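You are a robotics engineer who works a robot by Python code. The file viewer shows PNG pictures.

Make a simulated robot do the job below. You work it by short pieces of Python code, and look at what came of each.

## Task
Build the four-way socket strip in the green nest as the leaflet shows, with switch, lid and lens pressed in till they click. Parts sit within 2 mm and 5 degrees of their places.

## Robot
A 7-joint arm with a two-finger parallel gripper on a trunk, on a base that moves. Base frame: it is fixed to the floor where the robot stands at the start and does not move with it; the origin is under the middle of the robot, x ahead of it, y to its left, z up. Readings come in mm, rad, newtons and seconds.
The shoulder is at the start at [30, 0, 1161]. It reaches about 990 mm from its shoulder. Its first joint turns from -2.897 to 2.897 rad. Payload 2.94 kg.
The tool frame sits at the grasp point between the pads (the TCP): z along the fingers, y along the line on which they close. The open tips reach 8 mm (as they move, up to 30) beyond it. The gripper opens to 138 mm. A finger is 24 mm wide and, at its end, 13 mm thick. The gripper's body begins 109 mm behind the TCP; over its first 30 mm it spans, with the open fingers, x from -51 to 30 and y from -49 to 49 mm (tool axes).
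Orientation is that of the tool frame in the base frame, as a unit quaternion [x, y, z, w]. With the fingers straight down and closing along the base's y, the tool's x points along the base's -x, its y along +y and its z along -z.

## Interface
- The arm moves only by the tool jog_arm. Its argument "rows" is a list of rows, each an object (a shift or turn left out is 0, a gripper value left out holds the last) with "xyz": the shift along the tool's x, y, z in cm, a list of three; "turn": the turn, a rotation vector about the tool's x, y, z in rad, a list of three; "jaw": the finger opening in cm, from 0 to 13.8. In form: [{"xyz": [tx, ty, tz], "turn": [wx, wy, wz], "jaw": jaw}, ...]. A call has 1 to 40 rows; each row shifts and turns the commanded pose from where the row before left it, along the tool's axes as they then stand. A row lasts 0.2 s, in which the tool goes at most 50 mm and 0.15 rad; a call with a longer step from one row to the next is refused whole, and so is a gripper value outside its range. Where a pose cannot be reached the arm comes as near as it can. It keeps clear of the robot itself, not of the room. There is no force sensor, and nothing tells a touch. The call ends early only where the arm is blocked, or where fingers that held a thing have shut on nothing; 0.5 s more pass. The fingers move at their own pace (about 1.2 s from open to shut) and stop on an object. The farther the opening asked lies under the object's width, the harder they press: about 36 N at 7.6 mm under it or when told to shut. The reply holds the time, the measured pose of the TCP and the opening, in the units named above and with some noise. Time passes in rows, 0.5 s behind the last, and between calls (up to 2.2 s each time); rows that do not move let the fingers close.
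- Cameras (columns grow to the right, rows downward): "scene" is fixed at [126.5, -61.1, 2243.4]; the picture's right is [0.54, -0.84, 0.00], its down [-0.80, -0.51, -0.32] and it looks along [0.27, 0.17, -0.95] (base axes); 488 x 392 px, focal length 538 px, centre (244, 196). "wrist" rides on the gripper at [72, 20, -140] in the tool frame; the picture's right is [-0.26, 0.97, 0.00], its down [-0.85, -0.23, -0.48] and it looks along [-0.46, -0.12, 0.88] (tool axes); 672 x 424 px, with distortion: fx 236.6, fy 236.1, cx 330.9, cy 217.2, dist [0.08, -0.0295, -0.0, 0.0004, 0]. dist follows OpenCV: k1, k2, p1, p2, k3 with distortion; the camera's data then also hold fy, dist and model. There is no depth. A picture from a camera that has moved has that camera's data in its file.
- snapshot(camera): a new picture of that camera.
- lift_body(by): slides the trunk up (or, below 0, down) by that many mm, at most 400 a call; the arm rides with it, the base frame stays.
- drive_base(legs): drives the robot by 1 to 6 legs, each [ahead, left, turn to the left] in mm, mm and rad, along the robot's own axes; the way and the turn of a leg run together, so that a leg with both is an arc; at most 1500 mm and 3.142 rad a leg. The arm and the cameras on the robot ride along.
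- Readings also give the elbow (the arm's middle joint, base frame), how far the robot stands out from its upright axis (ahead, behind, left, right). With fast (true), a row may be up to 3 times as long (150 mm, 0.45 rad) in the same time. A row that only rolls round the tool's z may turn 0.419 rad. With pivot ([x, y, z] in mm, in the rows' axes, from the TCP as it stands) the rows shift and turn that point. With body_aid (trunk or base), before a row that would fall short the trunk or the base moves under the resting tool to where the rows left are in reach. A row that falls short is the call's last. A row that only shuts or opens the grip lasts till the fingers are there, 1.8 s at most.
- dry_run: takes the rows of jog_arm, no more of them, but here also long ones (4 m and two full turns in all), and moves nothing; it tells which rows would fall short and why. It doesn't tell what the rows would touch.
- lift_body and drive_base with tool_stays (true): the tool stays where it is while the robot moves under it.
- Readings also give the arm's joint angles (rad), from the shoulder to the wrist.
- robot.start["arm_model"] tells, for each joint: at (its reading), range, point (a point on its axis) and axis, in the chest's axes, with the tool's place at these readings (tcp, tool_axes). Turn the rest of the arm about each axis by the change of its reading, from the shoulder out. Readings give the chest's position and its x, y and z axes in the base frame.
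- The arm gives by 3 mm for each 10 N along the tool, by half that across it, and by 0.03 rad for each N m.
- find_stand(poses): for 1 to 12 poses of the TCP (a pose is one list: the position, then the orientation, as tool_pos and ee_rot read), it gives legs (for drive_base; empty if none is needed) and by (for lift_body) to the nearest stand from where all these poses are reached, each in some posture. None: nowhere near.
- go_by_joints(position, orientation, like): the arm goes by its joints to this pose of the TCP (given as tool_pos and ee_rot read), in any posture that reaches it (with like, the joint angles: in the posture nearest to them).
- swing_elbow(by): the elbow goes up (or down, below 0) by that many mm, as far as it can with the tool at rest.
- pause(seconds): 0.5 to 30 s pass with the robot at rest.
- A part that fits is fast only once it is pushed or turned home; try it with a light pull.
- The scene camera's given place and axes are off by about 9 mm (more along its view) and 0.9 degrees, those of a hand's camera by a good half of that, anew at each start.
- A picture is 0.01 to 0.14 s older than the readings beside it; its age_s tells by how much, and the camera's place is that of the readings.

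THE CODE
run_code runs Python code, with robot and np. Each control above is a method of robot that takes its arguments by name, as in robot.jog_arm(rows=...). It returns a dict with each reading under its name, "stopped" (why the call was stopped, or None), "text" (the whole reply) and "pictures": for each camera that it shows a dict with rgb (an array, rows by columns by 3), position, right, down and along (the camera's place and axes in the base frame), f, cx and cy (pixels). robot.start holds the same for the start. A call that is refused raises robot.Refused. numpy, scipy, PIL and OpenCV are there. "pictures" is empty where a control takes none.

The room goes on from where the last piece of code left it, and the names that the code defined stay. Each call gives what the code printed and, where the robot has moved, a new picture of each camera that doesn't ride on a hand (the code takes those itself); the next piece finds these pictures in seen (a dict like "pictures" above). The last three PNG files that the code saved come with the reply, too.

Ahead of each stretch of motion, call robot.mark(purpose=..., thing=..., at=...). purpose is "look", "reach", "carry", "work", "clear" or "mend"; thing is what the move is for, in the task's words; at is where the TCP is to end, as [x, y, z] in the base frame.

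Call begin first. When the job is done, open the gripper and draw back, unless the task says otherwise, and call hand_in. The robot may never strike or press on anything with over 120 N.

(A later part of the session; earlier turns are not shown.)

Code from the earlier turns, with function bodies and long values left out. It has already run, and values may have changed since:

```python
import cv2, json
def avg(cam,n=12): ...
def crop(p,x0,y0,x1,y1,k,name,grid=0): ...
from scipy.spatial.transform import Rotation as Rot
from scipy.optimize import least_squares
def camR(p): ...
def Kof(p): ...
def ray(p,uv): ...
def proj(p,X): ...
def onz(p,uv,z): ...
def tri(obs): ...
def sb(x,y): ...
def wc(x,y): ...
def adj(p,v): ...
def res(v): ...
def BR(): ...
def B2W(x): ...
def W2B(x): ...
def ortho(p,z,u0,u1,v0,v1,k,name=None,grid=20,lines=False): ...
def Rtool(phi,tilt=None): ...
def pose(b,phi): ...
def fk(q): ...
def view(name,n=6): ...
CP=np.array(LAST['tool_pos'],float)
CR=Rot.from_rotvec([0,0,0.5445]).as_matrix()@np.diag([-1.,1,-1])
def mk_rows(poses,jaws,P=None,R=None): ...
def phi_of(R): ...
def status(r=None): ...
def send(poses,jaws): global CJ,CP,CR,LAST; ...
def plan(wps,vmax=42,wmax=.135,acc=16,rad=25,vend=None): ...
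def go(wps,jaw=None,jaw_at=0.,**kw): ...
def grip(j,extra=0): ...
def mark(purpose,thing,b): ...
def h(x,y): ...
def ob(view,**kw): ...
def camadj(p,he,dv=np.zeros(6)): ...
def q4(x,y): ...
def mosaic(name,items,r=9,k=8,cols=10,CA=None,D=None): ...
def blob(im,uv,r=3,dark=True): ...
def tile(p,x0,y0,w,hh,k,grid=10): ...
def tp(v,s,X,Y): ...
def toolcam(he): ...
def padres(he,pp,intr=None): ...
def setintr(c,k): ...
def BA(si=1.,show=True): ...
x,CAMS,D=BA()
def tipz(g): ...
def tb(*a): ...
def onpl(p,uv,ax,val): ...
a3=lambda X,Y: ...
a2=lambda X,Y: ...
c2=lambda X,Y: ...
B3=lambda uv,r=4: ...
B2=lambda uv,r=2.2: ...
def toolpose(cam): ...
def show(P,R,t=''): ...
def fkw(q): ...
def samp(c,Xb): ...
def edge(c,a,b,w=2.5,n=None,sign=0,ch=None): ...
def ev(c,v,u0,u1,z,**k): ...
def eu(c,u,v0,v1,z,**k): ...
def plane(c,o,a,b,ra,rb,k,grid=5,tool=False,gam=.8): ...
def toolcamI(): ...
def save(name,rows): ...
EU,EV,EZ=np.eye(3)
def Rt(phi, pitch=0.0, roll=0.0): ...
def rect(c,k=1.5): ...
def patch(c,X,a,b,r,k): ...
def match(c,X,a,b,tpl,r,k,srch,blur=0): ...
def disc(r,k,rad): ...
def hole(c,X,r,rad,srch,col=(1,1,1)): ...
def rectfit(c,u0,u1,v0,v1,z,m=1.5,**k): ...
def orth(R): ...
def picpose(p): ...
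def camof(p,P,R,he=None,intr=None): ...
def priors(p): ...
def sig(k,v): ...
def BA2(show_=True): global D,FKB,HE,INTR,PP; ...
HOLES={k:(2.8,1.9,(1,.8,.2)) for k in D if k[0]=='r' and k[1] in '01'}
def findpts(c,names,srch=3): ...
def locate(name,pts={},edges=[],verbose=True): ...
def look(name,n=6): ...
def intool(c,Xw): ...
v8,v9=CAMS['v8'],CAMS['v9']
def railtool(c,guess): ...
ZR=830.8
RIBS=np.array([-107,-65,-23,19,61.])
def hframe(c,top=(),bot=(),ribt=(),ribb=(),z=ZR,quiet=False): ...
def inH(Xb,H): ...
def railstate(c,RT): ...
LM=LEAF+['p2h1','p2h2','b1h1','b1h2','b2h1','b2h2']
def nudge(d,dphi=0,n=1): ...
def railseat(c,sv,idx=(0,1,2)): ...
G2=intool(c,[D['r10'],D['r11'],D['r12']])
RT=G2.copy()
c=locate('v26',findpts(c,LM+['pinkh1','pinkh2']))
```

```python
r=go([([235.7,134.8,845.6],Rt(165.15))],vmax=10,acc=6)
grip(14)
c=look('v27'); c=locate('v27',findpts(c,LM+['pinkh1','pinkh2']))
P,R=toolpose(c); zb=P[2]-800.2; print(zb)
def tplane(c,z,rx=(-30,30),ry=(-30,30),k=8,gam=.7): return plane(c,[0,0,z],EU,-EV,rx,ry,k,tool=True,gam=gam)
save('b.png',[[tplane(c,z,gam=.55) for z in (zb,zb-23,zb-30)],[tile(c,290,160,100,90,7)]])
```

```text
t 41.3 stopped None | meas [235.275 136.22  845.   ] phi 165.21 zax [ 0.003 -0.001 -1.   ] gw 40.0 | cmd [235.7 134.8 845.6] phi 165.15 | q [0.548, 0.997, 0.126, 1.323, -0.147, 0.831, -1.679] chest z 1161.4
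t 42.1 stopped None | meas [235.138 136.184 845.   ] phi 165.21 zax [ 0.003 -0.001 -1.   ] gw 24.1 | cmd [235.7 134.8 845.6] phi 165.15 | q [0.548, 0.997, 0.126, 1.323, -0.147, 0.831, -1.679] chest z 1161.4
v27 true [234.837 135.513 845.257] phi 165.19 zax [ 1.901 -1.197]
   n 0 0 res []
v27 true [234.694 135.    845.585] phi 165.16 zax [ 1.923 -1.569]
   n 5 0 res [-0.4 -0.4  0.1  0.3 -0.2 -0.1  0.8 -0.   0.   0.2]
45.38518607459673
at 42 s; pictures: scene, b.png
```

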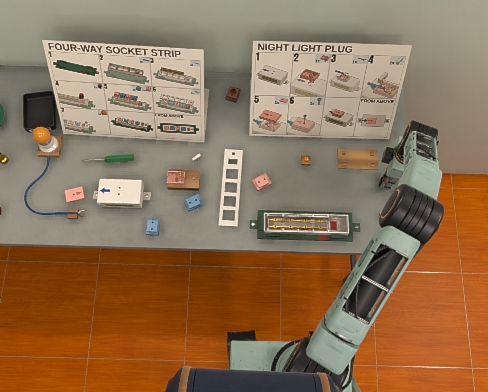

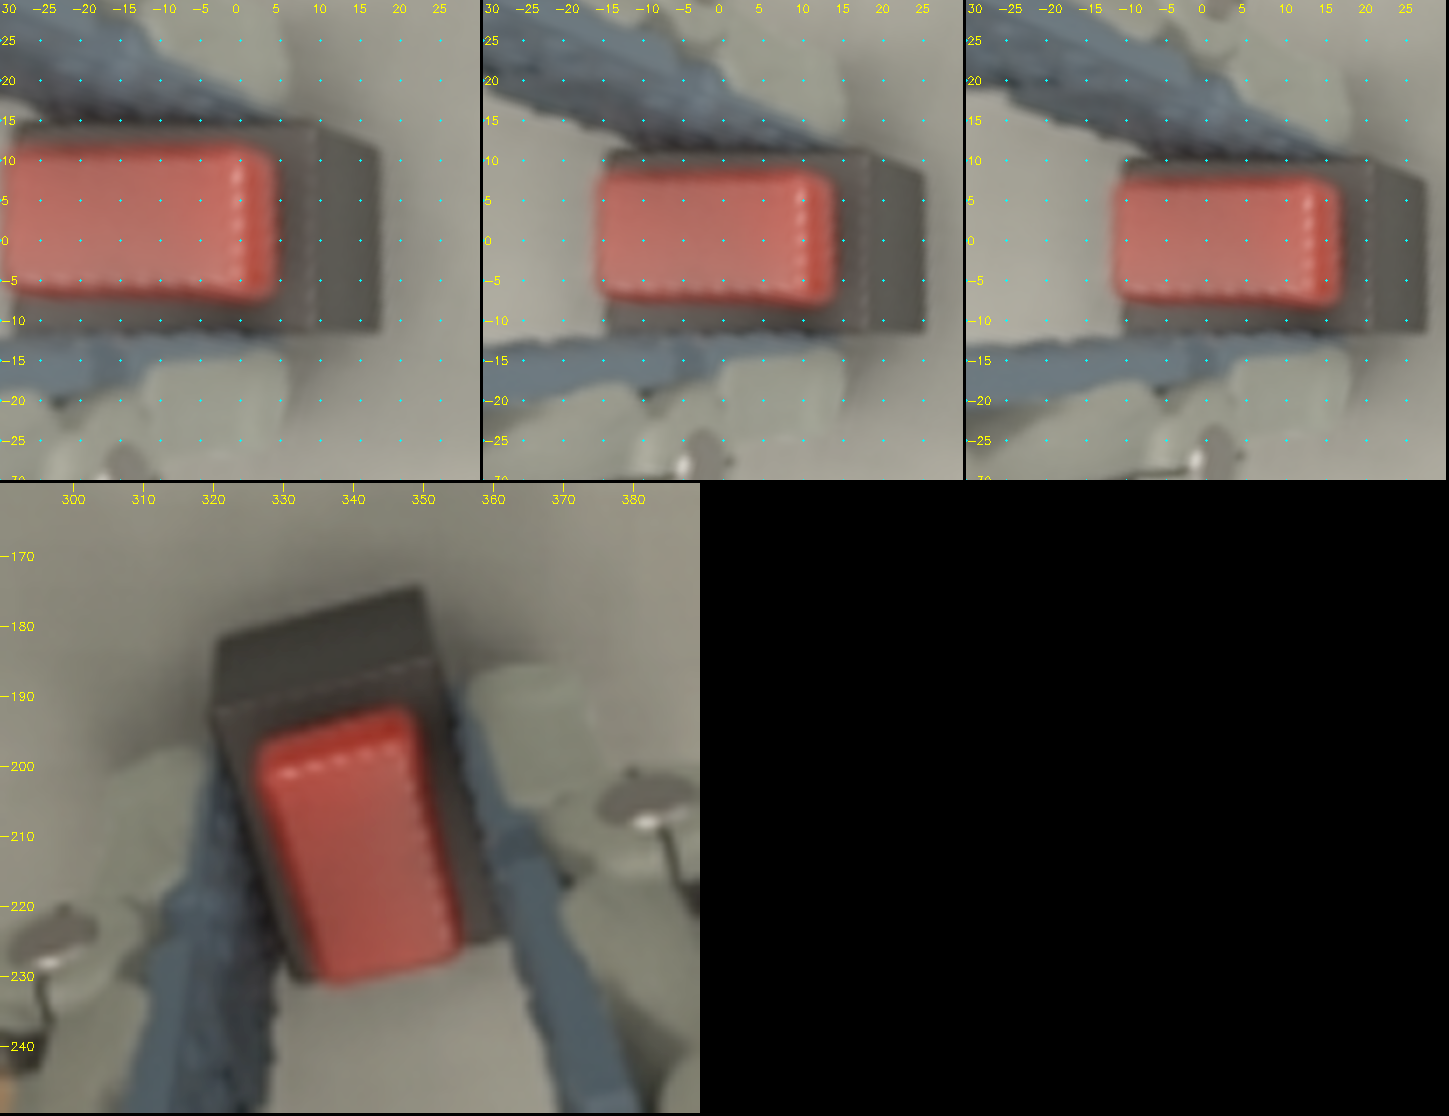

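```python
HS=np.array([.65,-.18,np.radians(.38)])
mark('carry','switch',[79.6,2,856])
r=go([([235.7,134.8,897],Rt(165.15)),([79.8,2.0,897],Rt(90.3)),([79.8,2.0,880],Rt(90.3)),([79.8,2.0,870],Rt(90.3),6)],vmax=38,acc=12)
c=look('v28'); c=locate('v28',findpts(c,LM+['pinkh1','pinkh2']))
crop(c,0,0,672,424,2,'a.png',40)
save('b.png',[plane(c,[0,0,z],EU,EV,(-40,130),(-32,32),8) for z in (ZR,821)])
```

```text
t 45.9 stopped None | meas [ 78.597   1.123 869.2  ] phi 90.73 zax [ 0.003 -0.003 -1.   ] gw 24.1 | cmd [ 79.8   2.  870. ] phi 90.30 | q [0.154, 0.606, -0.148, 2.072, 0.178, 0.476, -0.433] chest z 1161.4
v28 true [ 79.388   1.356 869.967] phi 90.65 zax [ 2.703 -1.764]
   n 0 0 res []
v28 true [ 79.905   1.59  870.174] phi 90.61 zax [ 2.761 -1.47 ]
   n 5 0 res [-0.2  0.5  0.3  0.  -0.4  0.1 -0.1 -0.1 -0.1  0.2]
at 46 s; pictures: scene, a.png, b.png
```

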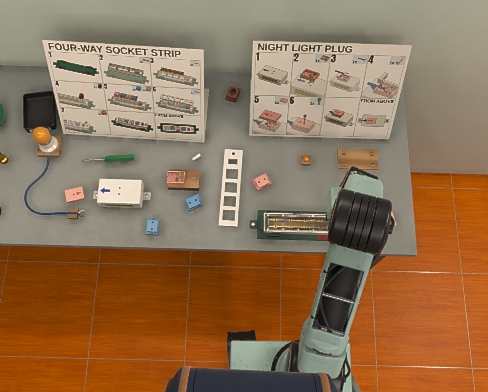

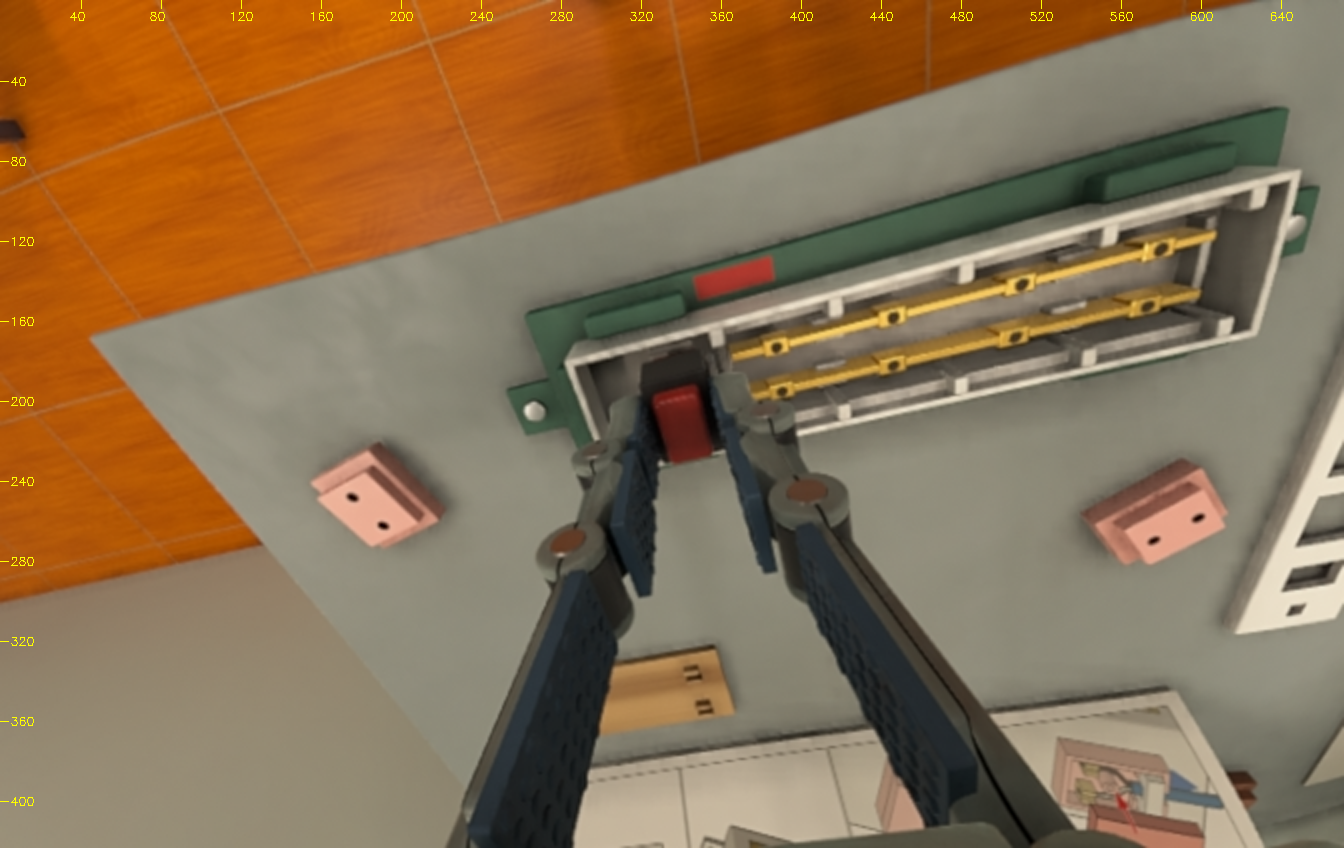

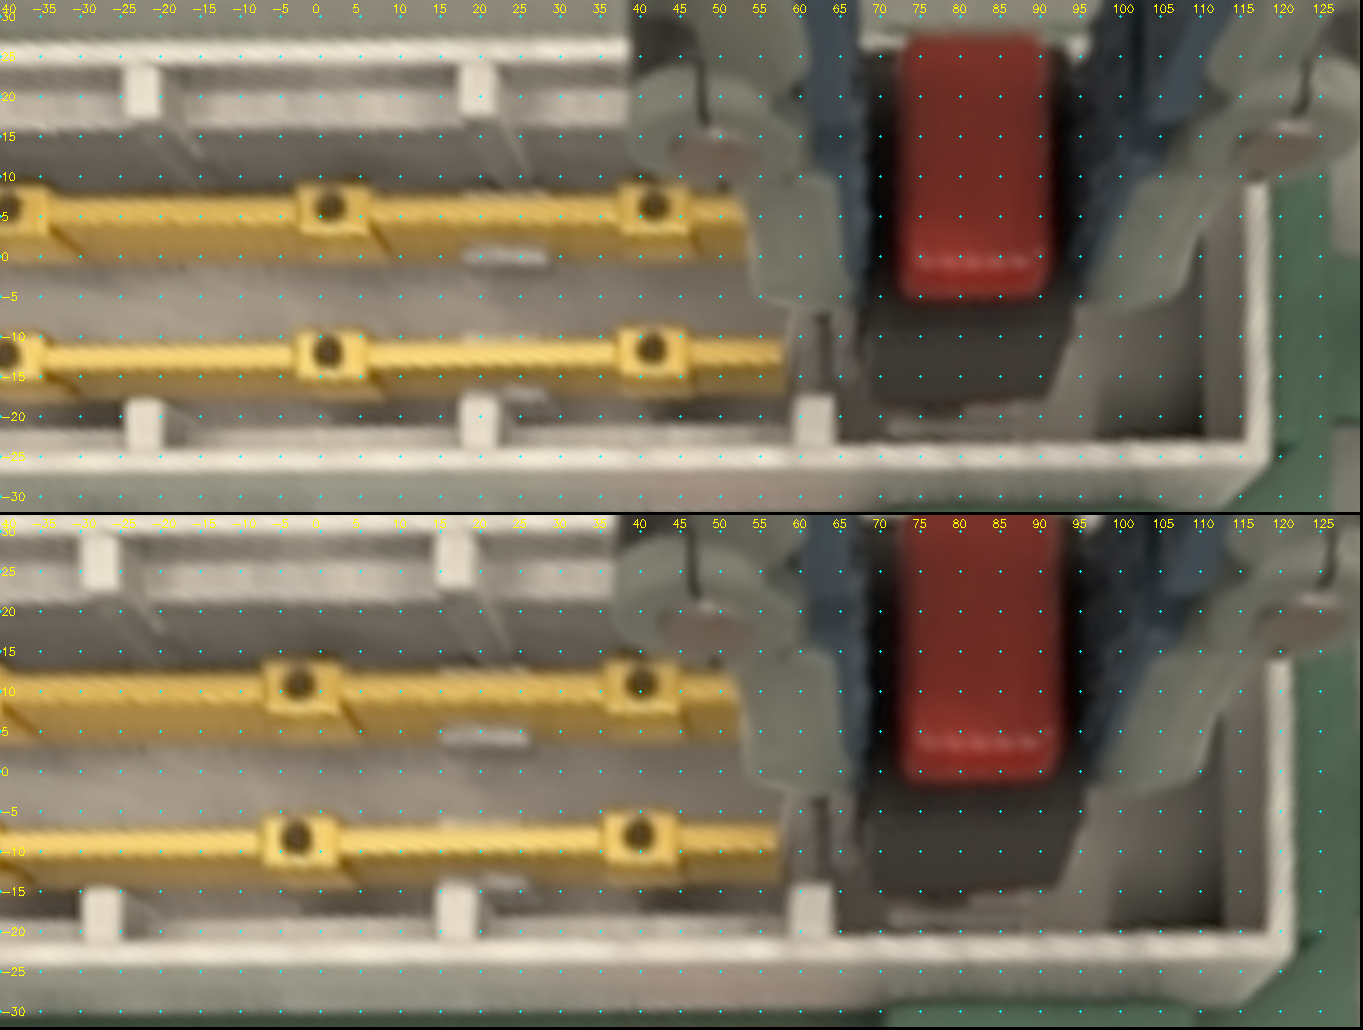

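```python
def inner(c,segs,z=ZR): return [ev(c,-24.3+HS[1],a,b,z,sign=-1,w=1.8) for a,b in segs]
def swstate(c):
    top=[ev(c,27,a,b,ZR,sign=-1,w=2) for a,b in((-60,-30),(-15,12),(25,36))]; bot=inner(c,[(-115,-111),(100,112)]); topi=[ev(c,24,a,b,ZR,sign=1,w=1.5) for a,b in((-15,12),(25,36))]
    du=[(eu(c,RIBS[i]-1.8,s*21-1.7,s*21+1.7,ZR,sign=1,w=1.8)+eu(c,RIBS[i]+3,s*21-1.7,s*21+1.7,ZR,sign=-1,w=1.8))/2-RIBS[i] for i,s in((2,1),(3,1),(2,-1),(3,-1),(4,-1))]
    P,R=toolpose(c); print('top',top,'topinner',topi,'botinner',bot,'du',np.round(du,2),'end',eu(c,118.5,-20,5,ZR,sign=-1),eu(c,-117.5,-20,20,ZR,sign=1),'switch bottom',W2B(P+R@[1.6,0,45.4]))
swstate(c)
print([eu(v8,u,-6,6,821,w=1.2,sign=s) for u,s in((64.2,1),(66.8,-1),(92.4,1),(95,-1))],[ev(v8,v,74,85,821,w=1.2,sign=s) for v,s in((-19.2,1),(-16.6,-1),(18.3,1),(21,-1))])
```

```text
top [26.46, 26.76, 27.01] topinner [24.09, 24.34] botinner [np.float64(-24.79), np.float64(-23.28)] du [0.74 0.7  1.   0.88 0.78] end 118.63 -117.53 switch bottom [ 80.047  -0.077 824.776]
[64.17, 66.82, 92.44, 94.91] [-19.21, -17.03, 18.5, 20.97]
at 46 s; pictures: none, as the robot has not moved
```

```python
mark('work','switch',[79.6,2,856])
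r=go([([79.6,2.2,860],Rt(90.3),5),([79.6,2.2,850.5],Rt(90.3),2.5)],vmax=5,acc=3)
c=look('v29'); c=locate('v29',findpts(c,LM+['pinkh1','pinkh2'])); swstate(c)
save('b.png',[[tplane(c,z,gam=.5) for z in (zb-23,zb-30)],[tile(CAMS['v28'],275,150,110,100,6),tile(c,275,150,110,100,6)]])
```

```text
t 47.7 stopped None | meas [ 79.16    1.488 856.5  ] phi 90.73 zax [ 0.001 -0.002 -1.   ] gw 24.1 | cmd [ 79.6   2.2 850.5] phi 90.30 | q [0.162, 0.642, -0.138, 2.065, 0.185, 0.449, -0.44] chest z 1160.8
v29 true [ 79.458   2.257 856.64 ] phi 90.68 zax [ 1.93  -2.118]
   n 0 0 res []
v29 true [ 79.567   1.732 857.166] phi 90.67 zax [ 2.115 -1.507]
   n 5 0 res [ 0.1  0.4  1.  -0.1 -0.7 -0.2 -0.3  0.1 -0.4 -0.3]
top [26.79, 27.04, 27.22] topinner [24.26, 24.49] botinner [np.float64(-24.51), np.float64(-23.16)] du [0.91 0.77 1.07 0.99 0.97] end 118.67 -117.52 switch bottom [ 79.682   0.064 811.768]
at 48 s; pictures: scene, b.png
```

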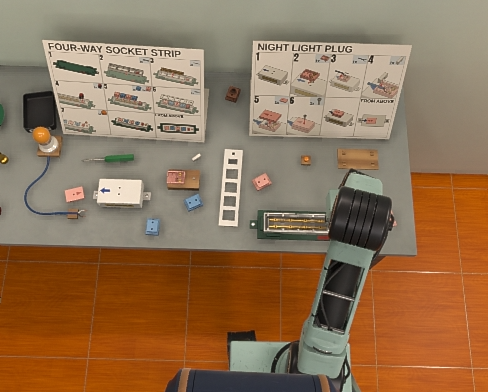

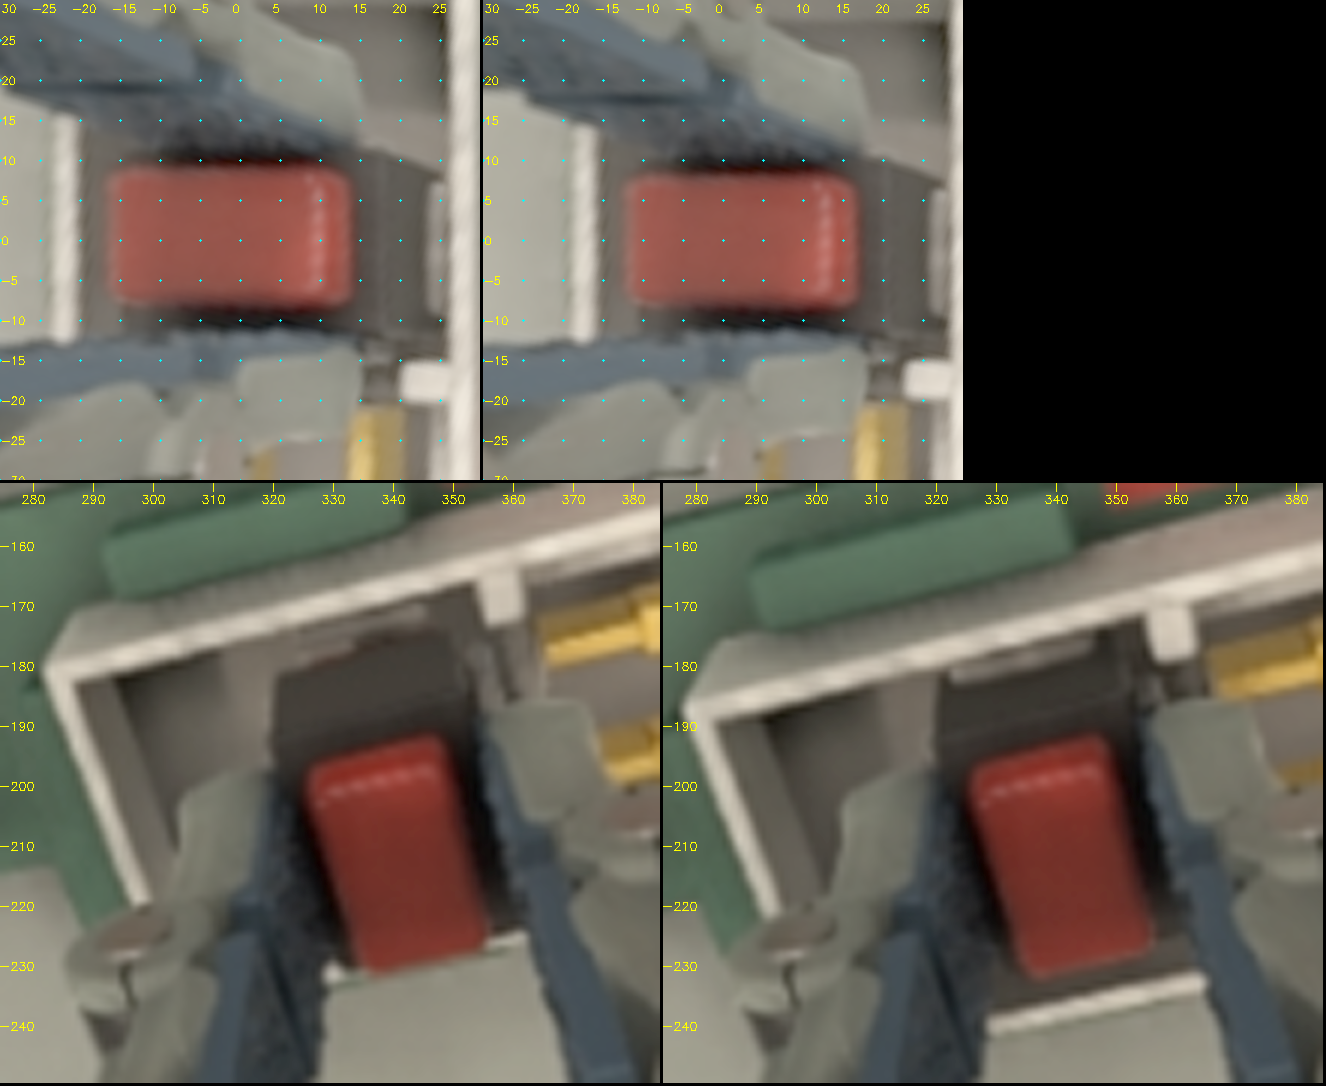

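```python
r=go([([79.6,2.0,860.0],Rt(90.3))],vmax=4,acc=3)
c=look('v30'); c=locate('v30',findpts(c,LM+['pinkh1','pinkh2'])); swstate(c)
def flow(a,b,x,y,r=8,s=6):
    t=a['f32'][y-r:y+r+1,x-r:x+r+1]; im=b['f32'][y-r-s:y+r+s+1,x-r-s:x+r+s+1]
    t=cv2.resize(t,None,fx=8,fy=8,interpolation=cv2.INTER_CUBIC); im=cv2.resize(im,None,fx=8,fy=8,interpolation=cv2.INTER_CUBIC)
    m=cv2.matchTemplate(im,t,cv2.TM_CCOEFF_NORMED); j,i=np.unravel_index(m.argmax(),m.shape); return (float(i/8-s),float(j/8-s),round(float(m.max()),2))
a=CAMS['v29']
print('base corner',flow(a,c,282,188),'rib',flow(a,c,359,172),'rail',flow(a,c,392,177),'mark',flow(a,c,391,140),'switch',flow(a,c,337,198),'screw',flow(a,c,264,210))
save('b.png',[[tile(a,250,120,170,130,4),tile(c,250,120,170,130,4)]])
```

```text
t 48.7 stopped None | meas [ 77.335   2.33  858.4  ] phi 90.73 zax [ 0.003 -0.003 -1.   ] gw 24.1 | cmd [ 79.6   2.  860. ] phi 90.30 | q [0.155, 0.632, -0.141, 2.072, 0.182, 0.45, -0.433] chest z 1160.3
v30 true [ 78.006   1.96  859.014] phi 90.70 zax [ 4.07  -2.283]
   n 0 0 res []
v30 true [ 78.479   1.579 859.081] phi 90.65 zax [ 3.799 -1.892]
   n 5 0 res [-0.   0.6  0.5  0.  -0.7  0.  -0.5 -0.3  0.2 -0.5]
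top [27.16, 27.61, 27.95] topinner [24.81, 25.2] botinner [np.float64(-24.56), np.float64(-22.67)] du [-0.65 -0.77 -0.55 -0.56 -0.19] end 118.2 -118.8 switch bottom [ 78.669  -0.107 813.684]
base corner (0.0, 0.0, 1.0) rib (0.0, -0.125, 1.0) rail (-0.125, -0.25, 0.99) mark (-2.125, 0.25, 1.0) switch (0.0, 0.0, 1.0) screw (-0.5, -0.625, 0.99)
at 49 s; pictures: scene, b.png
```

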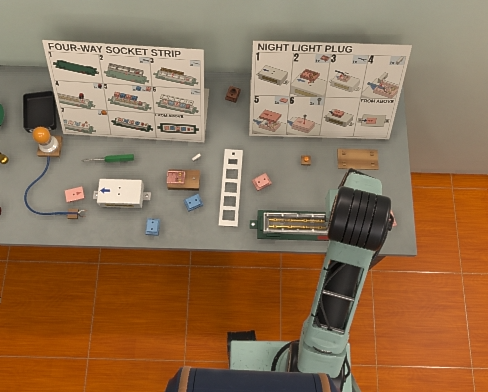

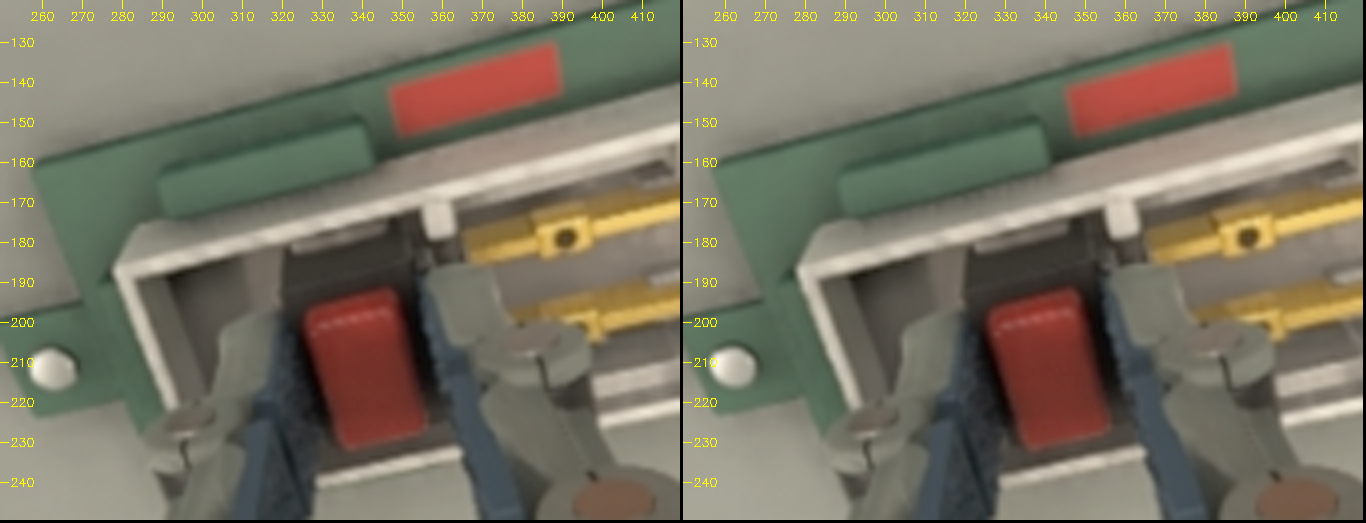

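```python
mark('clear','switch',[79.8,2,856])
send([(B2W([79.9,1.9,858.3]),CR),(B2W([80,1.9,856.5]),CR),(B2W([80,1.9,856.0]),CR),(B2W([80,1.9,856.0]),CR)],[None,None,None,33])
c=look('v31'); c=locate('v31',findpts(c,LM+['pinkh1','pinkh2'])); swstate(c)
for v in ['v10','v13','v19','v20','v26','v27','v28','v31']:
    for k,uv in findpts(CAMS[v],LM+['pinkh1','pinkh2']+({'v10':list(HOLES),'v19':['r10','r11','r12']}.get(v,[]))).items(): ob(v,**{k:uv})
for v in ('v28','v31'):
    a=rectfit(CAMS[v],35,65,-39.5,-30.2,807.5)
    ob(v,**{k:proj(CAMS[v],B2W([a[i],a[j],807.5]))[0] for k,i,j in(('mk1',0,2),('mk2',1,2),('mk3',0,3),('mk4',1,3))})
BA2(False)
def sock(a,b):
    A,B=W2B(D[a]),W2B(D[b]); d=A-B; return (A+B)/2,np.degrees(np.arctan2(d[1],d[0])),np.linalg.norm(d)
SK={n:sock(n+'h1',n+'h2') for n in('pink','p2','b1','b2')}; print(SK)
def splane(c,n,z,r=30,k=7):
    m,a,_=SK[n]; a=np.radians(a); ey=np.array([np.cos(a),np.sin(a),0]); return plane(c,[m[0],m[1],z],np.cross(ey,EZ),ey,(-r,r),(-r,r),k,gam=1.2)
save('b.png',[[splane(CAMS[v],'pink',z) for z in (800,809,816.3)] for v in('v26','v28')])
```

```text
t 49.8 stopped None | meas [ 79.703   2.213 856.2  ] phi 90.26 zax [ 0.003 -0.003 -1.   ] gw 32.7 | cmd [ 80.    1.9 856. ] phi 90.30 | q [0.161, 0.641, -0.14, 2.066, 0.187, 0.449, -0.431] chest z 1160.5
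v31 true [ 79.358   2.206 856.372] phi 90.21 zax [ 2.007 -2.861]
   n 0 0 res []
v31 true [ 79.231   2.086 856.48 ] phi 90.19 zax [ 1.244 -2.283]
   n 5 0 res [ 0.2  0.4  0.4  0.  -0.4  0.1  0.1 -0.2 -0.2 -0.3]
top [27.6, 27.68, 27.75] topinner [24.9, 25.0] botinner [np.float64(-23.54), np.float64(-22.87)] du [0.63 0.48 0.73 0.58 0.55] end 118.29 -117.9 switch bottom [ 79.293   0.382 811.084]
cost 206.498693165436 721 he [ 0.005  0.003 -0.003 -8.343 -6.221  8.526] sd [0.001 0.001 0.001 0.15  0.308 0.667] cam [  75.951   11.918 -129.141] 
intr [-0.002 -0.446 -0.493 -0.   ] [0.002 0.189 0.27  0.   ] 
pads [11.967 32.369  0.382  1.314 11.668  7.906 21.038 27.168 27.825] [0.118 0.411 0.157 0.225 0.252 0.503 0.604 0.625 0.883] fkb [-0.531  0.    -0.044]
v1 rms 0.14 [ 159.097  -45.271 1055.607] phi 90.72 zax [0.006 0.193]
     pic/rd/fk err [-0.1 -0.  -0.9] [0.9 0.2 0.2] [ 0.  -0.5 -0. ]
v2 rms 0.22 [105.211  23.681 983.924] phi 135.29 zax [ 1.143 -4.661]
     pic/rd/fk err [0.9 0.1 0.4] [-0.4  0.5  0.2] [-0.8 -1.3 -0.5]
v0 rms 0.23 [  53.892 -269.278 1055.643] phi 59.50 zax [-0.067 -0.332]
     pic/rd/fk err [ 0.7 -0.4 -0.1] [-0.6 -0.4  0.6]
v3 rms 0.14 [ 47.016  96.078 895.204] phi -179.59 zax [-4.146 -4.317]
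     pic/rd/fk err [-0.5  0.  -0.7] [-0.3 -0.1  0.6] [-0.8 -0.6 -0.1]
v4 rms 0.05 [ 49.166 100.748 836.229] phi -179.66 zax [-4.523 -4.884]
     pic/rd/fk err [-0.5  0.2  0.2] [-0.3  0.1 -0.3] [-0.6 -0.5 -0.1]
v5 rms 0.04 [ 49.053 101.135 836.321] phi -179.72 zax [ 4.382 -0.062]
     pic/rd/fk err [ 0.4 -0.8  0.6] [-0.2  0.  -0.3] [-0.  -1.  -0.2]
v6 rms 0.04 [ -0.626   0.375 857.595] phi -179.79 zax [-3.046 -4.793]
     pic/rd/fk err [ 0.5 -0.4 -0.6] [-0.5  0.8  0.1] [-0.6 -1.  -0.1]
v7 rms 0.03 [  0.106   0.724 844.389] phi -179.73 zax [ 1.775 -4.18 ]
     pic/rd/fk err [ 0.7 -0.   0. ] [-0.6 -0.3 -1.2] [-0.6  0.4  0.4]
v8 rms 0.03 [  1.457  -0.44  841.04 ] phi -179.73 zax [ 3.798 -4.558]
     pic/rd/fk err [-0.2  0.2  0.5] [0.7 0.8 0.3] [-0.8  0.4  0.3]
v9 rms 0.14 [ 94.85  194.449 856.544] phi -179.80 zax [65.125  1.621]
     pic/rd/fk err [ 1.3 -0.9  2.1] [-2.2  0.5 -0.7] [ 0.5 -0.2  0.6]
v10 rms 0.08 [ 95.152 193.644 839.661] phi -179.77 zax [64.69   0.953]
     pic/rd/fk err [ 0.5 -0.7  0.7] [ 0.1 -0.2 -0.6] [-0.1 -1.  -0.5]
v13 rms 0.05 [-84.636   7.79  867.733] phi -179.97 zax [-18.345   0.899]
     pic/rd/fk err [ 1.3 -1.1  1.6] [-0.9  0.3 -1.6] [-0.2  0.1 -0.1]
v19 rms 0.09 [ 93.916 227.723 840.46 ] phi 179.98 zax [65.489 -1.32 ]
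     pic/rd/fk err [ 2.7 -0.5 -0.4] [-1.4  0.3 -0.1] [-0.1 -0.6  0.1]
v20 rms 0.05 [-84.098  -8.357 864.902] phi -179.91 zax [-9.601 -3.784]
     pic/rd/fk err [ 0.4  0.1 -0.2] [-0.6 -0.1 -0. ] [-0.3 -0.5 -0.3]
v26 rms 0.07 [236.109 134.389 864.617] phi 165.65 zax [ 0.524 -0.433]
     pic/rd/fk err [-0.5  1.2  1. ] [0.2 0.1 0.4] [-0.5  0.   0.1]
v27 rms 0.01 [234.827 135.33  845.411] phi 165.20 zax [ 1.882 -1.117]
     pic/rd/fk err [0.  0.1 0.2] [ 0.3  0.9 -0.4] [-0.3 -0.9 -0.4]
v28 rms 0.11 [ 79.796   1.695 870.071] phi 90.62 zax [ 2.933 -1.779]
     pic/rd/fk err [ 0.6 -0.8  0.2] [-1.2 -0.6 -0.9] [-0.4 -0.3  0. ]
v31 rms 0.08 [ 78.971   1.945 856.398] phi 90.17 zax [ 1.813 -2.487]
     pic/rd/fk err [-0.3  0.3  0.1] [ 0.7  0.3 -0.2] [ 0.6 -0.3 -0.1]
{'pink': (array([236.646,  26.374, 816.106]), np.float64(104.9723013587674), np.float64(19.00656302483197)), 'p2': (array([-125.542,  127.588,  816.108]), np.float64(30.523750243305173), np.float64(19.015965782724276)), 'b1': (array([-320.073,   57.841,  816.108]), np.float64(27.086834241526745), np.float64(18.97275490142577)), 'b2': (array([-430.374,  -17.549,  816.109]), np.float64(88.70009469283538), np.float64(19.047969349819727))}
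at 50 s; pictures: scene, b.png
```

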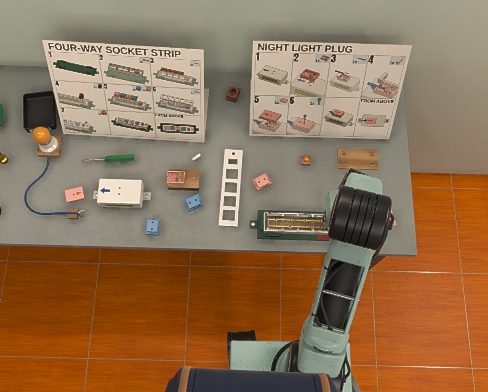

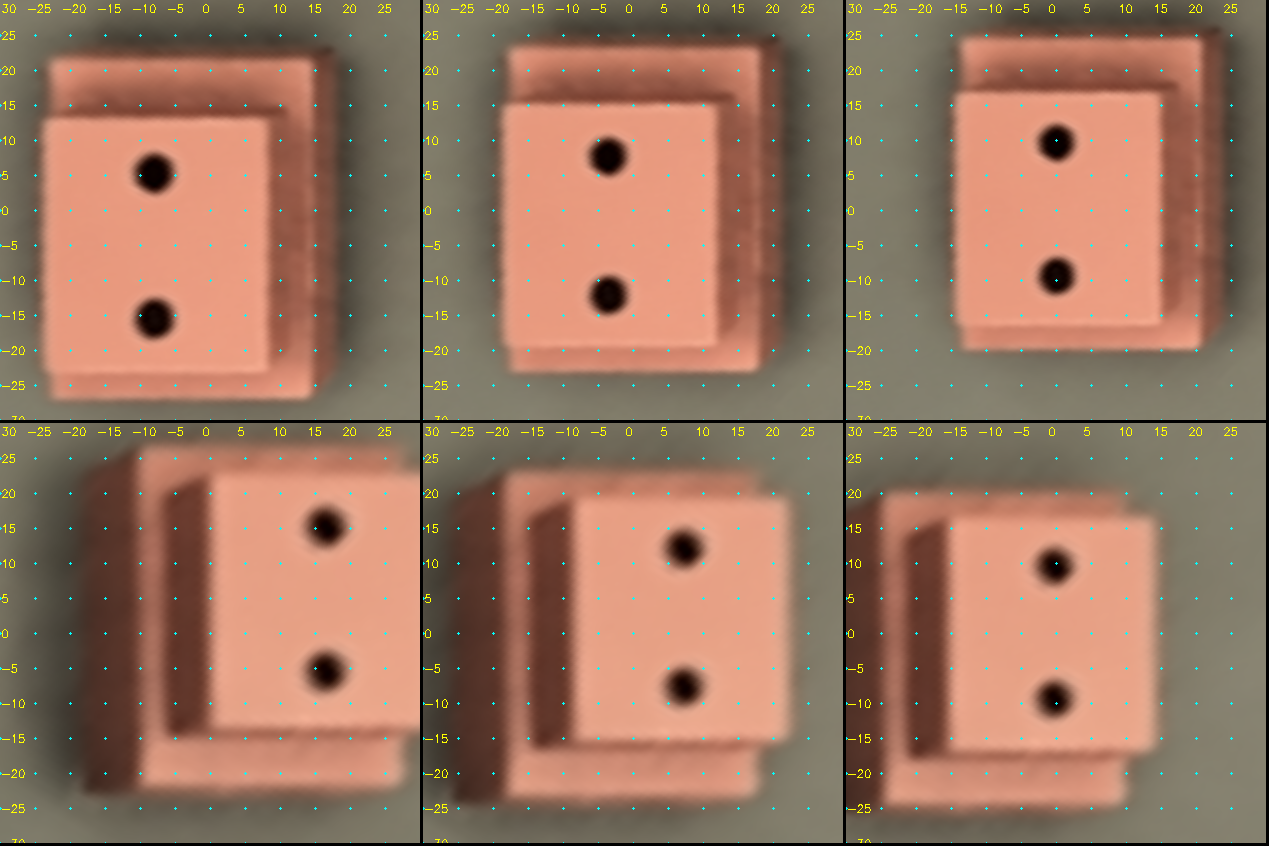

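```python
HS=np.array([.35,.6,np.radians(.13)])
COL={'pink':(1,.8,.7),'p2':(1,.8,.7),'b1':(.7,.9,1),'b2':(.7,.9,1)}
def socktool(c,n,zt,along):
    """centre and yaw of a socket's top in tool axes; along = tool axis of its two holes"""
    P,R=toolpose(c); X=[]
    for s in (1,-1):
        g=np.array([0,0,zt],float); g[along]=9.5*s
        uv,sc=hole(c,W2B(P+R@g),4.5,2.4,4,COL[n]); tc=toolcamI(); r=ray(tc,uv)[0]; X.append(tc['position']+r*(zt-tc['position'][2])/r[2])
    d=X[0]-X[1]; yaw=np.degrees(np.arctan2(d[1],d[0]))-90*along
    print('in tool',(X[0]+X[1])/2,'yaw %.2f'%yaw,'spacing %.2f'%np.linalg.norm(d)); return (X[0]+X[1])/2,yaw
mark('reach','pink socket',[236.6,26.4,840.5])
r=go([([80,1.9,890],Rt(90.3)),([236.7,26.3,890],Rt(104.9)),([236.7,26.3,852],Rt(104.9)),([236.7,26.3,841],Rt(104.9),7)],jaw=46,jaw_at=.9,vmax=38,acc=12)
c=look('v32'); c=locate('v32',findpts(c,LM+['pinkh1','pinkh2']))
zt=intool(c,(D['pinkh1']+D['pinkh2'])/2); print(zt); socktool(c,'pink',zt[2],0)
save('b.png',[[tile(c,250,120,170,130,5)]])
```

```text
t 52.4 stopped None | meas [236.591  27.068 839.3  ] phi 104.95 zax [-0.002  0.002 -1.   ] gw 46.1 | cmd [236.7  26.3 841. ] phi 104.90 | q [0.501, 0.817, -0.096, 1.74, 0.129, 0.593, -0.922] chest z 1160.8
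v32 true [237.67   26.796 839.386] phi 104.93 zax [-2.308  1.095]
   n 0 0 res []
v32 true [237.872  26.802 839.428] phi 104.93 zax [-2.294  1.119]
   n 2 0 res [ 0.1  0.5 -0.2 -0.4]
[ 0.137  1.25  23.325]
in tool [ 0.144  1.262 23.325] yaw -0.03 spacing 18.82
at 52 s; pictures: scene, b.png
```

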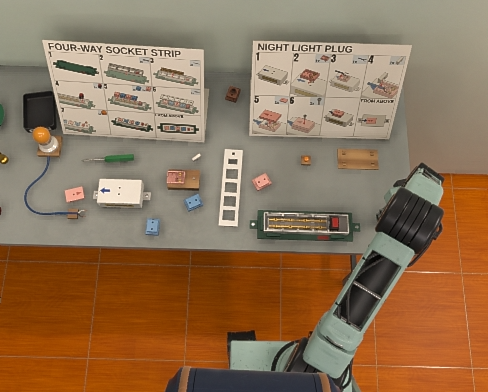

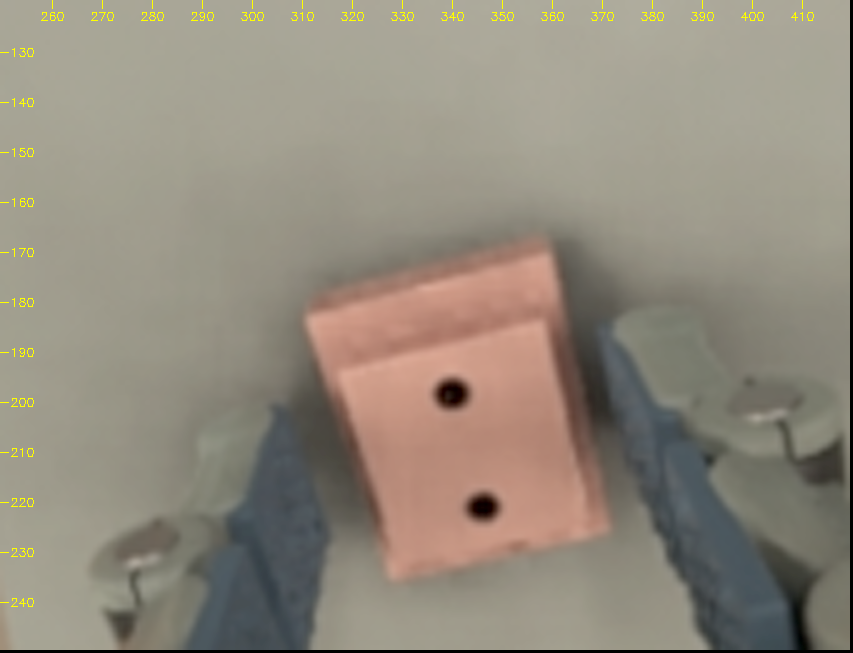

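```python
P1=CP+BR()@[-.7,0,1.5]
send([(P1,CR),(P1,CR)],[None,23])
c=look('v33'); c=locate('v33',findpts(c,LM))
ZT=toolpose(c)[0][2]-816.1; ST,SY=socktool(c,'pink',ZT,0)
save('b.png',[[tile(c,250,120,170,130,5)]])
```

```text
t 53.8 stopped None | meas [235.866  27.611 842.8  ] phi 104.95 zax [-0.002  0.002 -1.   ] gw 30.0 | cmd [236.   26.3 842.5] phi 104.90 | q [0.499, 0.81, -0.096, 1.744, 0.127, 0.593, -0.92] chest z 1160.8
v33 true [236.651  26.914 842.534] phi 105.00 zax [-1.629  1.383]
   n 0 0 res []
v33 true [236.651  26.914 842.534] phi 105.00 zax [-1.629  1.383]
   n 0 0 res []
in tool [ 0.094  0.014 26.434] yaw -0.23 spacing 18.86
at 54 s; pictures: scene, b.png
```

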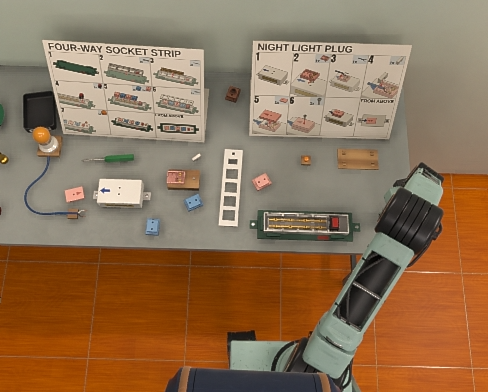

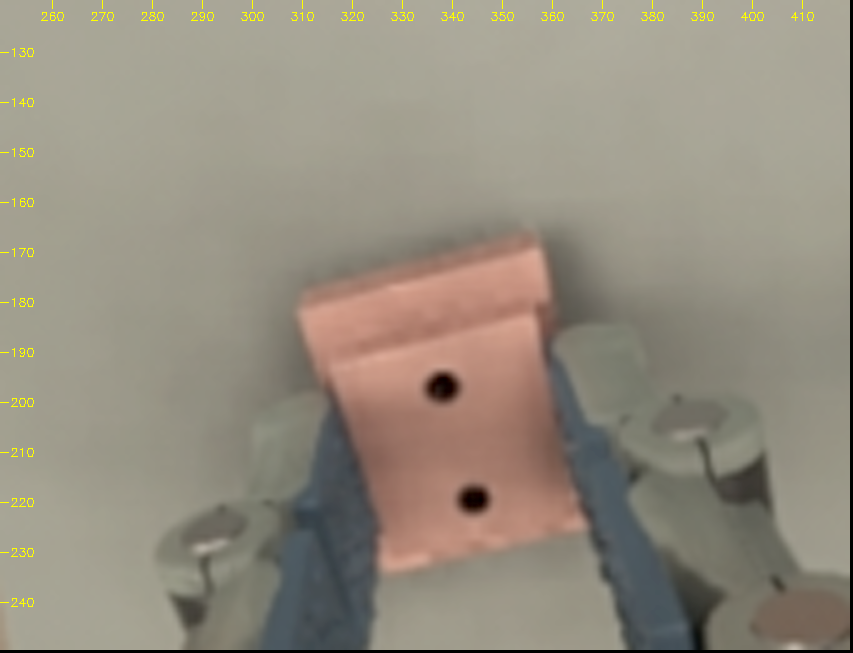

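```python
mark('carry','pink socket',[-1.65,.7,867.5])
r=go([([236,26.3,903],Rt(104.9)),([-1.3,.7,903],Rt(90.0)),([-1.3,.7,886],Rt(90.0)),([-1.3,.7,875.8],Rt(90.0),5)],vmax=36,acc=11)
c=look('v34'); c=locate('v34',findpts(c,LM)); ST,SY=socktool(c,'pink',ZT,0)
crop(c,200,50,560,300,4,'a.png',20)
save('b.png',[plane(c,[0,0,z],EU,EV,(-122,122),(-32,32),6,10) for z in (ZR,)])
```

```text
t 56.9 stopped None | meas [ -2.374  -0.418 873.9  ] phi 90.15 zax [-0.003 -0.003 -1.   ] gw 30.0 | cmd [ -1.3   0.7 875.8] phi 90.00 | q [-0.035, 0.572, -0.141, 2.126, 0.182, 0.457, -0.237] chest z 1160.8
v34 true [ -2.787  -0.104 874.075] phi 90.11 zax [-3.767 -2.583]
   n 0 0 res []
v34 true [ -3.041  -0.191 874.094] phi 90.13 zax [-3.847 -2.593]
   n 2 0 res [ 0.5 -0.  -0.1 -0.2]
in tool [ 0.187 -0.012 26.434] yaw 0.04 spacing 18.74
at 57 s; pictures: scene, a.png, b.png
```

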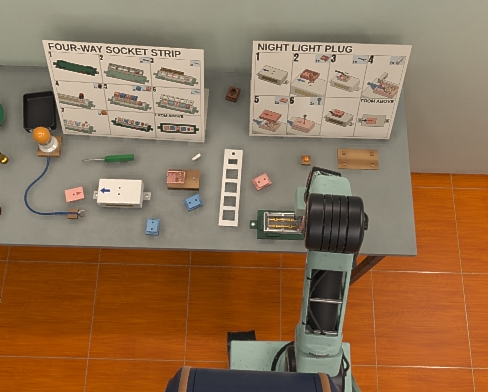

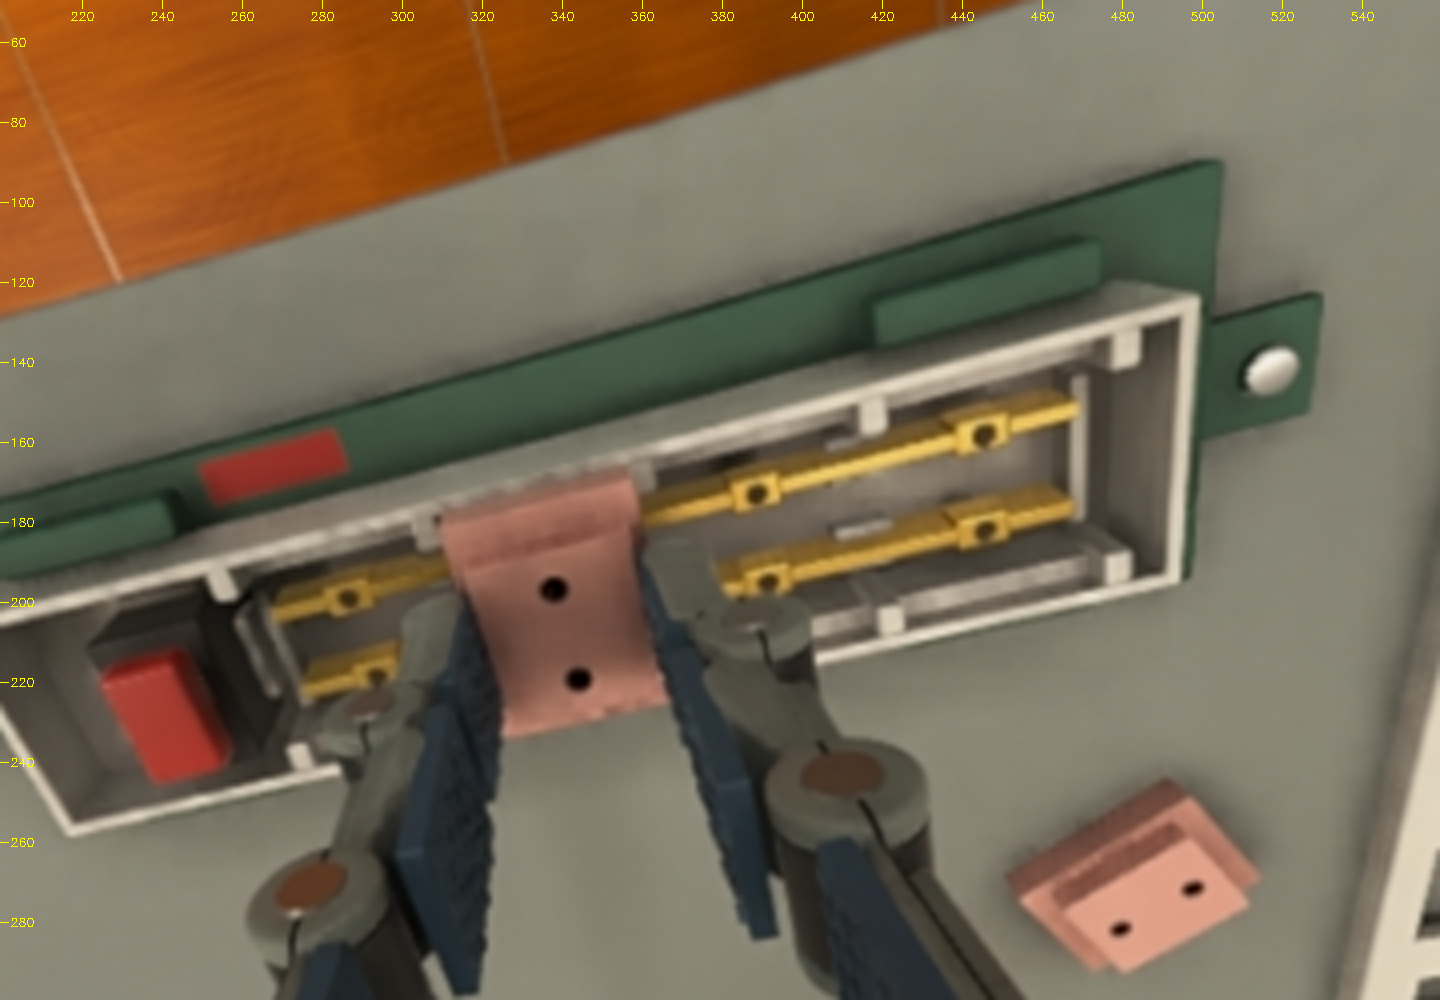

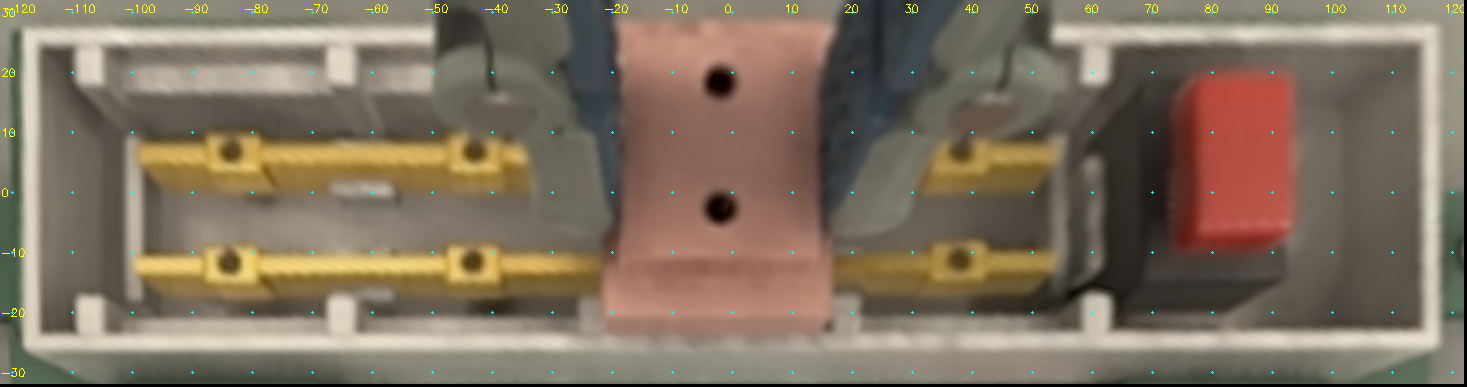

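```python
def fromH(X,H): return np.array(X,float)@Rot.from_rotvec([0,0,H[2]]).as_matrix().T+[H[0],H[1],0]
HE_EDGES=[]
for a,b in [(-115,-111),(-102,-88),(-86,-71),(-59,-45),(-43,-29),(-17,-3),(-1,13),(25,39),(41,55),(67,82),(84,98),(100,113)]:
    HE_EDGES+=[(1,27,a,b,-1),(1,24.3,a,b,1),(1,-24.3,a,b,-1),(1,-27,a,b,1)]
for u in RIBS+.2:
    for s in (1,-1): HE_EDGES+=[(0,u-2.3,s*21-1.6,s*21+1.6,1),(0,u+2.3,s*21-1.6,s*21+1.6,-1)]
for a,b in [(-21,-8),(-6,6),(8,21)]: HE_EDGES+=[(0,-118,a,b,1),(0,118,a,b,-1)]
def hfit(c,H0=None,z=ZR,EDG=None,quiet=False):
    H=np.r_[HS if H0 is None else H0[:3],0.]
    for w in (1.8,.9):
        E=[]
        for ax,val,a,b,sg in (EDG or HE_EDGES):
            A=np.array([0,0,z+H[3]]);B=A.copy();A[ax]=B[ax]=val;A[1-ax]=a;B[1-ax]=b; A,B=fromH([A,B],H); n=np.eye(3)[ax]
            uv=proj(c,B2W([A-3*n,B+3*n,A+3*n,B-3*n]))
            if (uv<1).any() or (uv>[670,422]).any(): continue
            try: o=edge(c,A,B,w=w,n=n,sign=sg)
            except Exception: continue
            if not np.isfinite(o) or abs(o)>w: continue
            t=np.linspace(0,1,9)[:,None]; L=A+t*(B-A)+o*n; I=samp(c,L+sg*n*1.1); J=samp(c,L-sg*n*1.1); m=I.mean(0)
            if (I-J).mean()<14 or (I-J).mean(1).min()<5 or not(1.0<m[0]/m[1]<1.13) or m[2]/m[1]<.82 or m.mean()<115: continue
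            E.append((ax,val,proj(c,B2W((A+B)/2+o*n))[0]))
        AX=np.array([e[0] for e in E]); VAL=np.array([e[1] for e in E]); UV=np.array([e[2] for e in E])
        f=lambda x:np.r_[(inH(onpl(c,UV,2,z+x[3]),x)[np.arange(len(E)),AX]-VAL)/.12,x[3]/.4]
        o=least_squares(f,H,loss='cauchy',f_scale=1.5,x_scale=[1,1,.01,1]); H=o.x
    if not quiet: print('base u %.2f v %.2f yaw %.2f dz %.2f'%(H[0],H[1],np.degrees(H[2]),H[3]),'n',(AX==0).sum(),(AX==1).sum(),'med res %.2f'%(np.median(np.abs(o.fun))*.12))
    return H
def sockstate(c,u0):
    H=hfit(c); P,R=toolpose(c); X=inH(W2B(P+R@(ST+[0,0,16])),H)-[u0,0,H[3]]
    print('socket bottom off',X,'yaw %.2f'%(((phi_of(R)-np.degrees(H[2]))+45)%90-45)); return X
import warnings; warnings.simplefilter('ignore')
for v in('v24','v31'): hfit(CAMS[v])
X=sockstate(c,-1.8)
```

```text
base u 0.60 v 0.53 yaw 0.09 dz -0.10 n 12 19 med res 0.03
base u -0.01 v 0.64 yaw 0.13 dz -0.17 n 22 42 med res 0.09
base u -0.34 v 0.69 yaw 0.14 dz -0.19 n 20 34 med res 0.08
socket bottom off [ -1.055  -1.174 831.847] yaw -0.01
at 57 s; pictures: none, as the robot has not moved
```

```python
NV=[35]
def lk(pts=None):
    n='v%d'%NV[0]; NV[0]+=1; p=view(n,6); p['cmd']=(CP.copy(),CR.copy()); c=locate(n,verbose=False)
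    c=locate(n,findpts(c,LM if pts is None else pts),verbose=False); show(*toolpose(c),n); return c
nudge([.9,1.0,0]); c=lk(); X=sockstate(c,-1.8)
```

```text
t 57.5 stopped None | meas [ -0.564   2.462 873.5  ] phi 90.15 zax [-0.003 -0.003 -1.   ] gw 30.0 | cmd [ -0.4   1.7 875.8] phi 90.00 | q [-0.03, 0.574, -0.14, 2.121, 0.182, 0.461, -0.241] chest z 1160.8
v35 [ -1.606   1.42  874.37 ] phi 90.14 zax [-4.515 -1.905]
base u -0.26 v 0.60 yaw 0.13 dz -0.18 n 21 36 med res 0.11
socket bottom off [  0.275   0.559 832.116] yaw 0.01
at 58 s; pictures: scene
```

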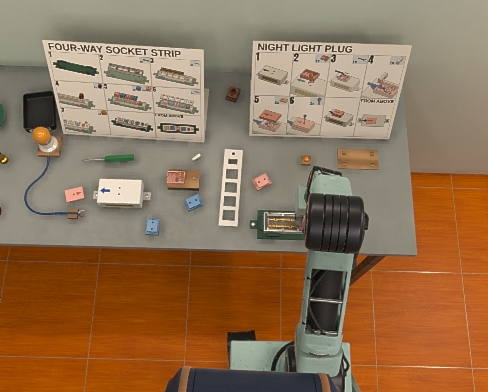

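```python
r=go([([-.55,1.25,867.6],CR)],vmax=3,acc=2.5); c=lk(); socktool(c,'pink',ZT,0); X=sockstate(c,-1.8)
crop(c,250,130,450,270,5,'a.png',20)
```

```text
t 58.4 stopped None | meas [ -1.086   1.377 867.9  ] phi 90.15 zax [-0.003 -0.003 -1.   ] gw 30.0 | cmd [ -0.55   1.25 867.6 ] phi 90.00 | q [-0.026, 0.59, -0.136, 2.122, 0.183, 0.443, -0.243] chest z 1161.7
v36 [ -1.475   0.594 867.875] phi 90.17 zax [-2.925 -2.156]
in tool [ 0.187 -0.004 26.434] yaw 0.08 spacing 18.73
base u -0.16 v 0.47 yaw 0.24 dz -0.06 n 22 37 med res 0.07
socket bottom off [  0.373  -0.154 825.497] yaw -0.07
at 58 s; pictures: scene, a.png
```

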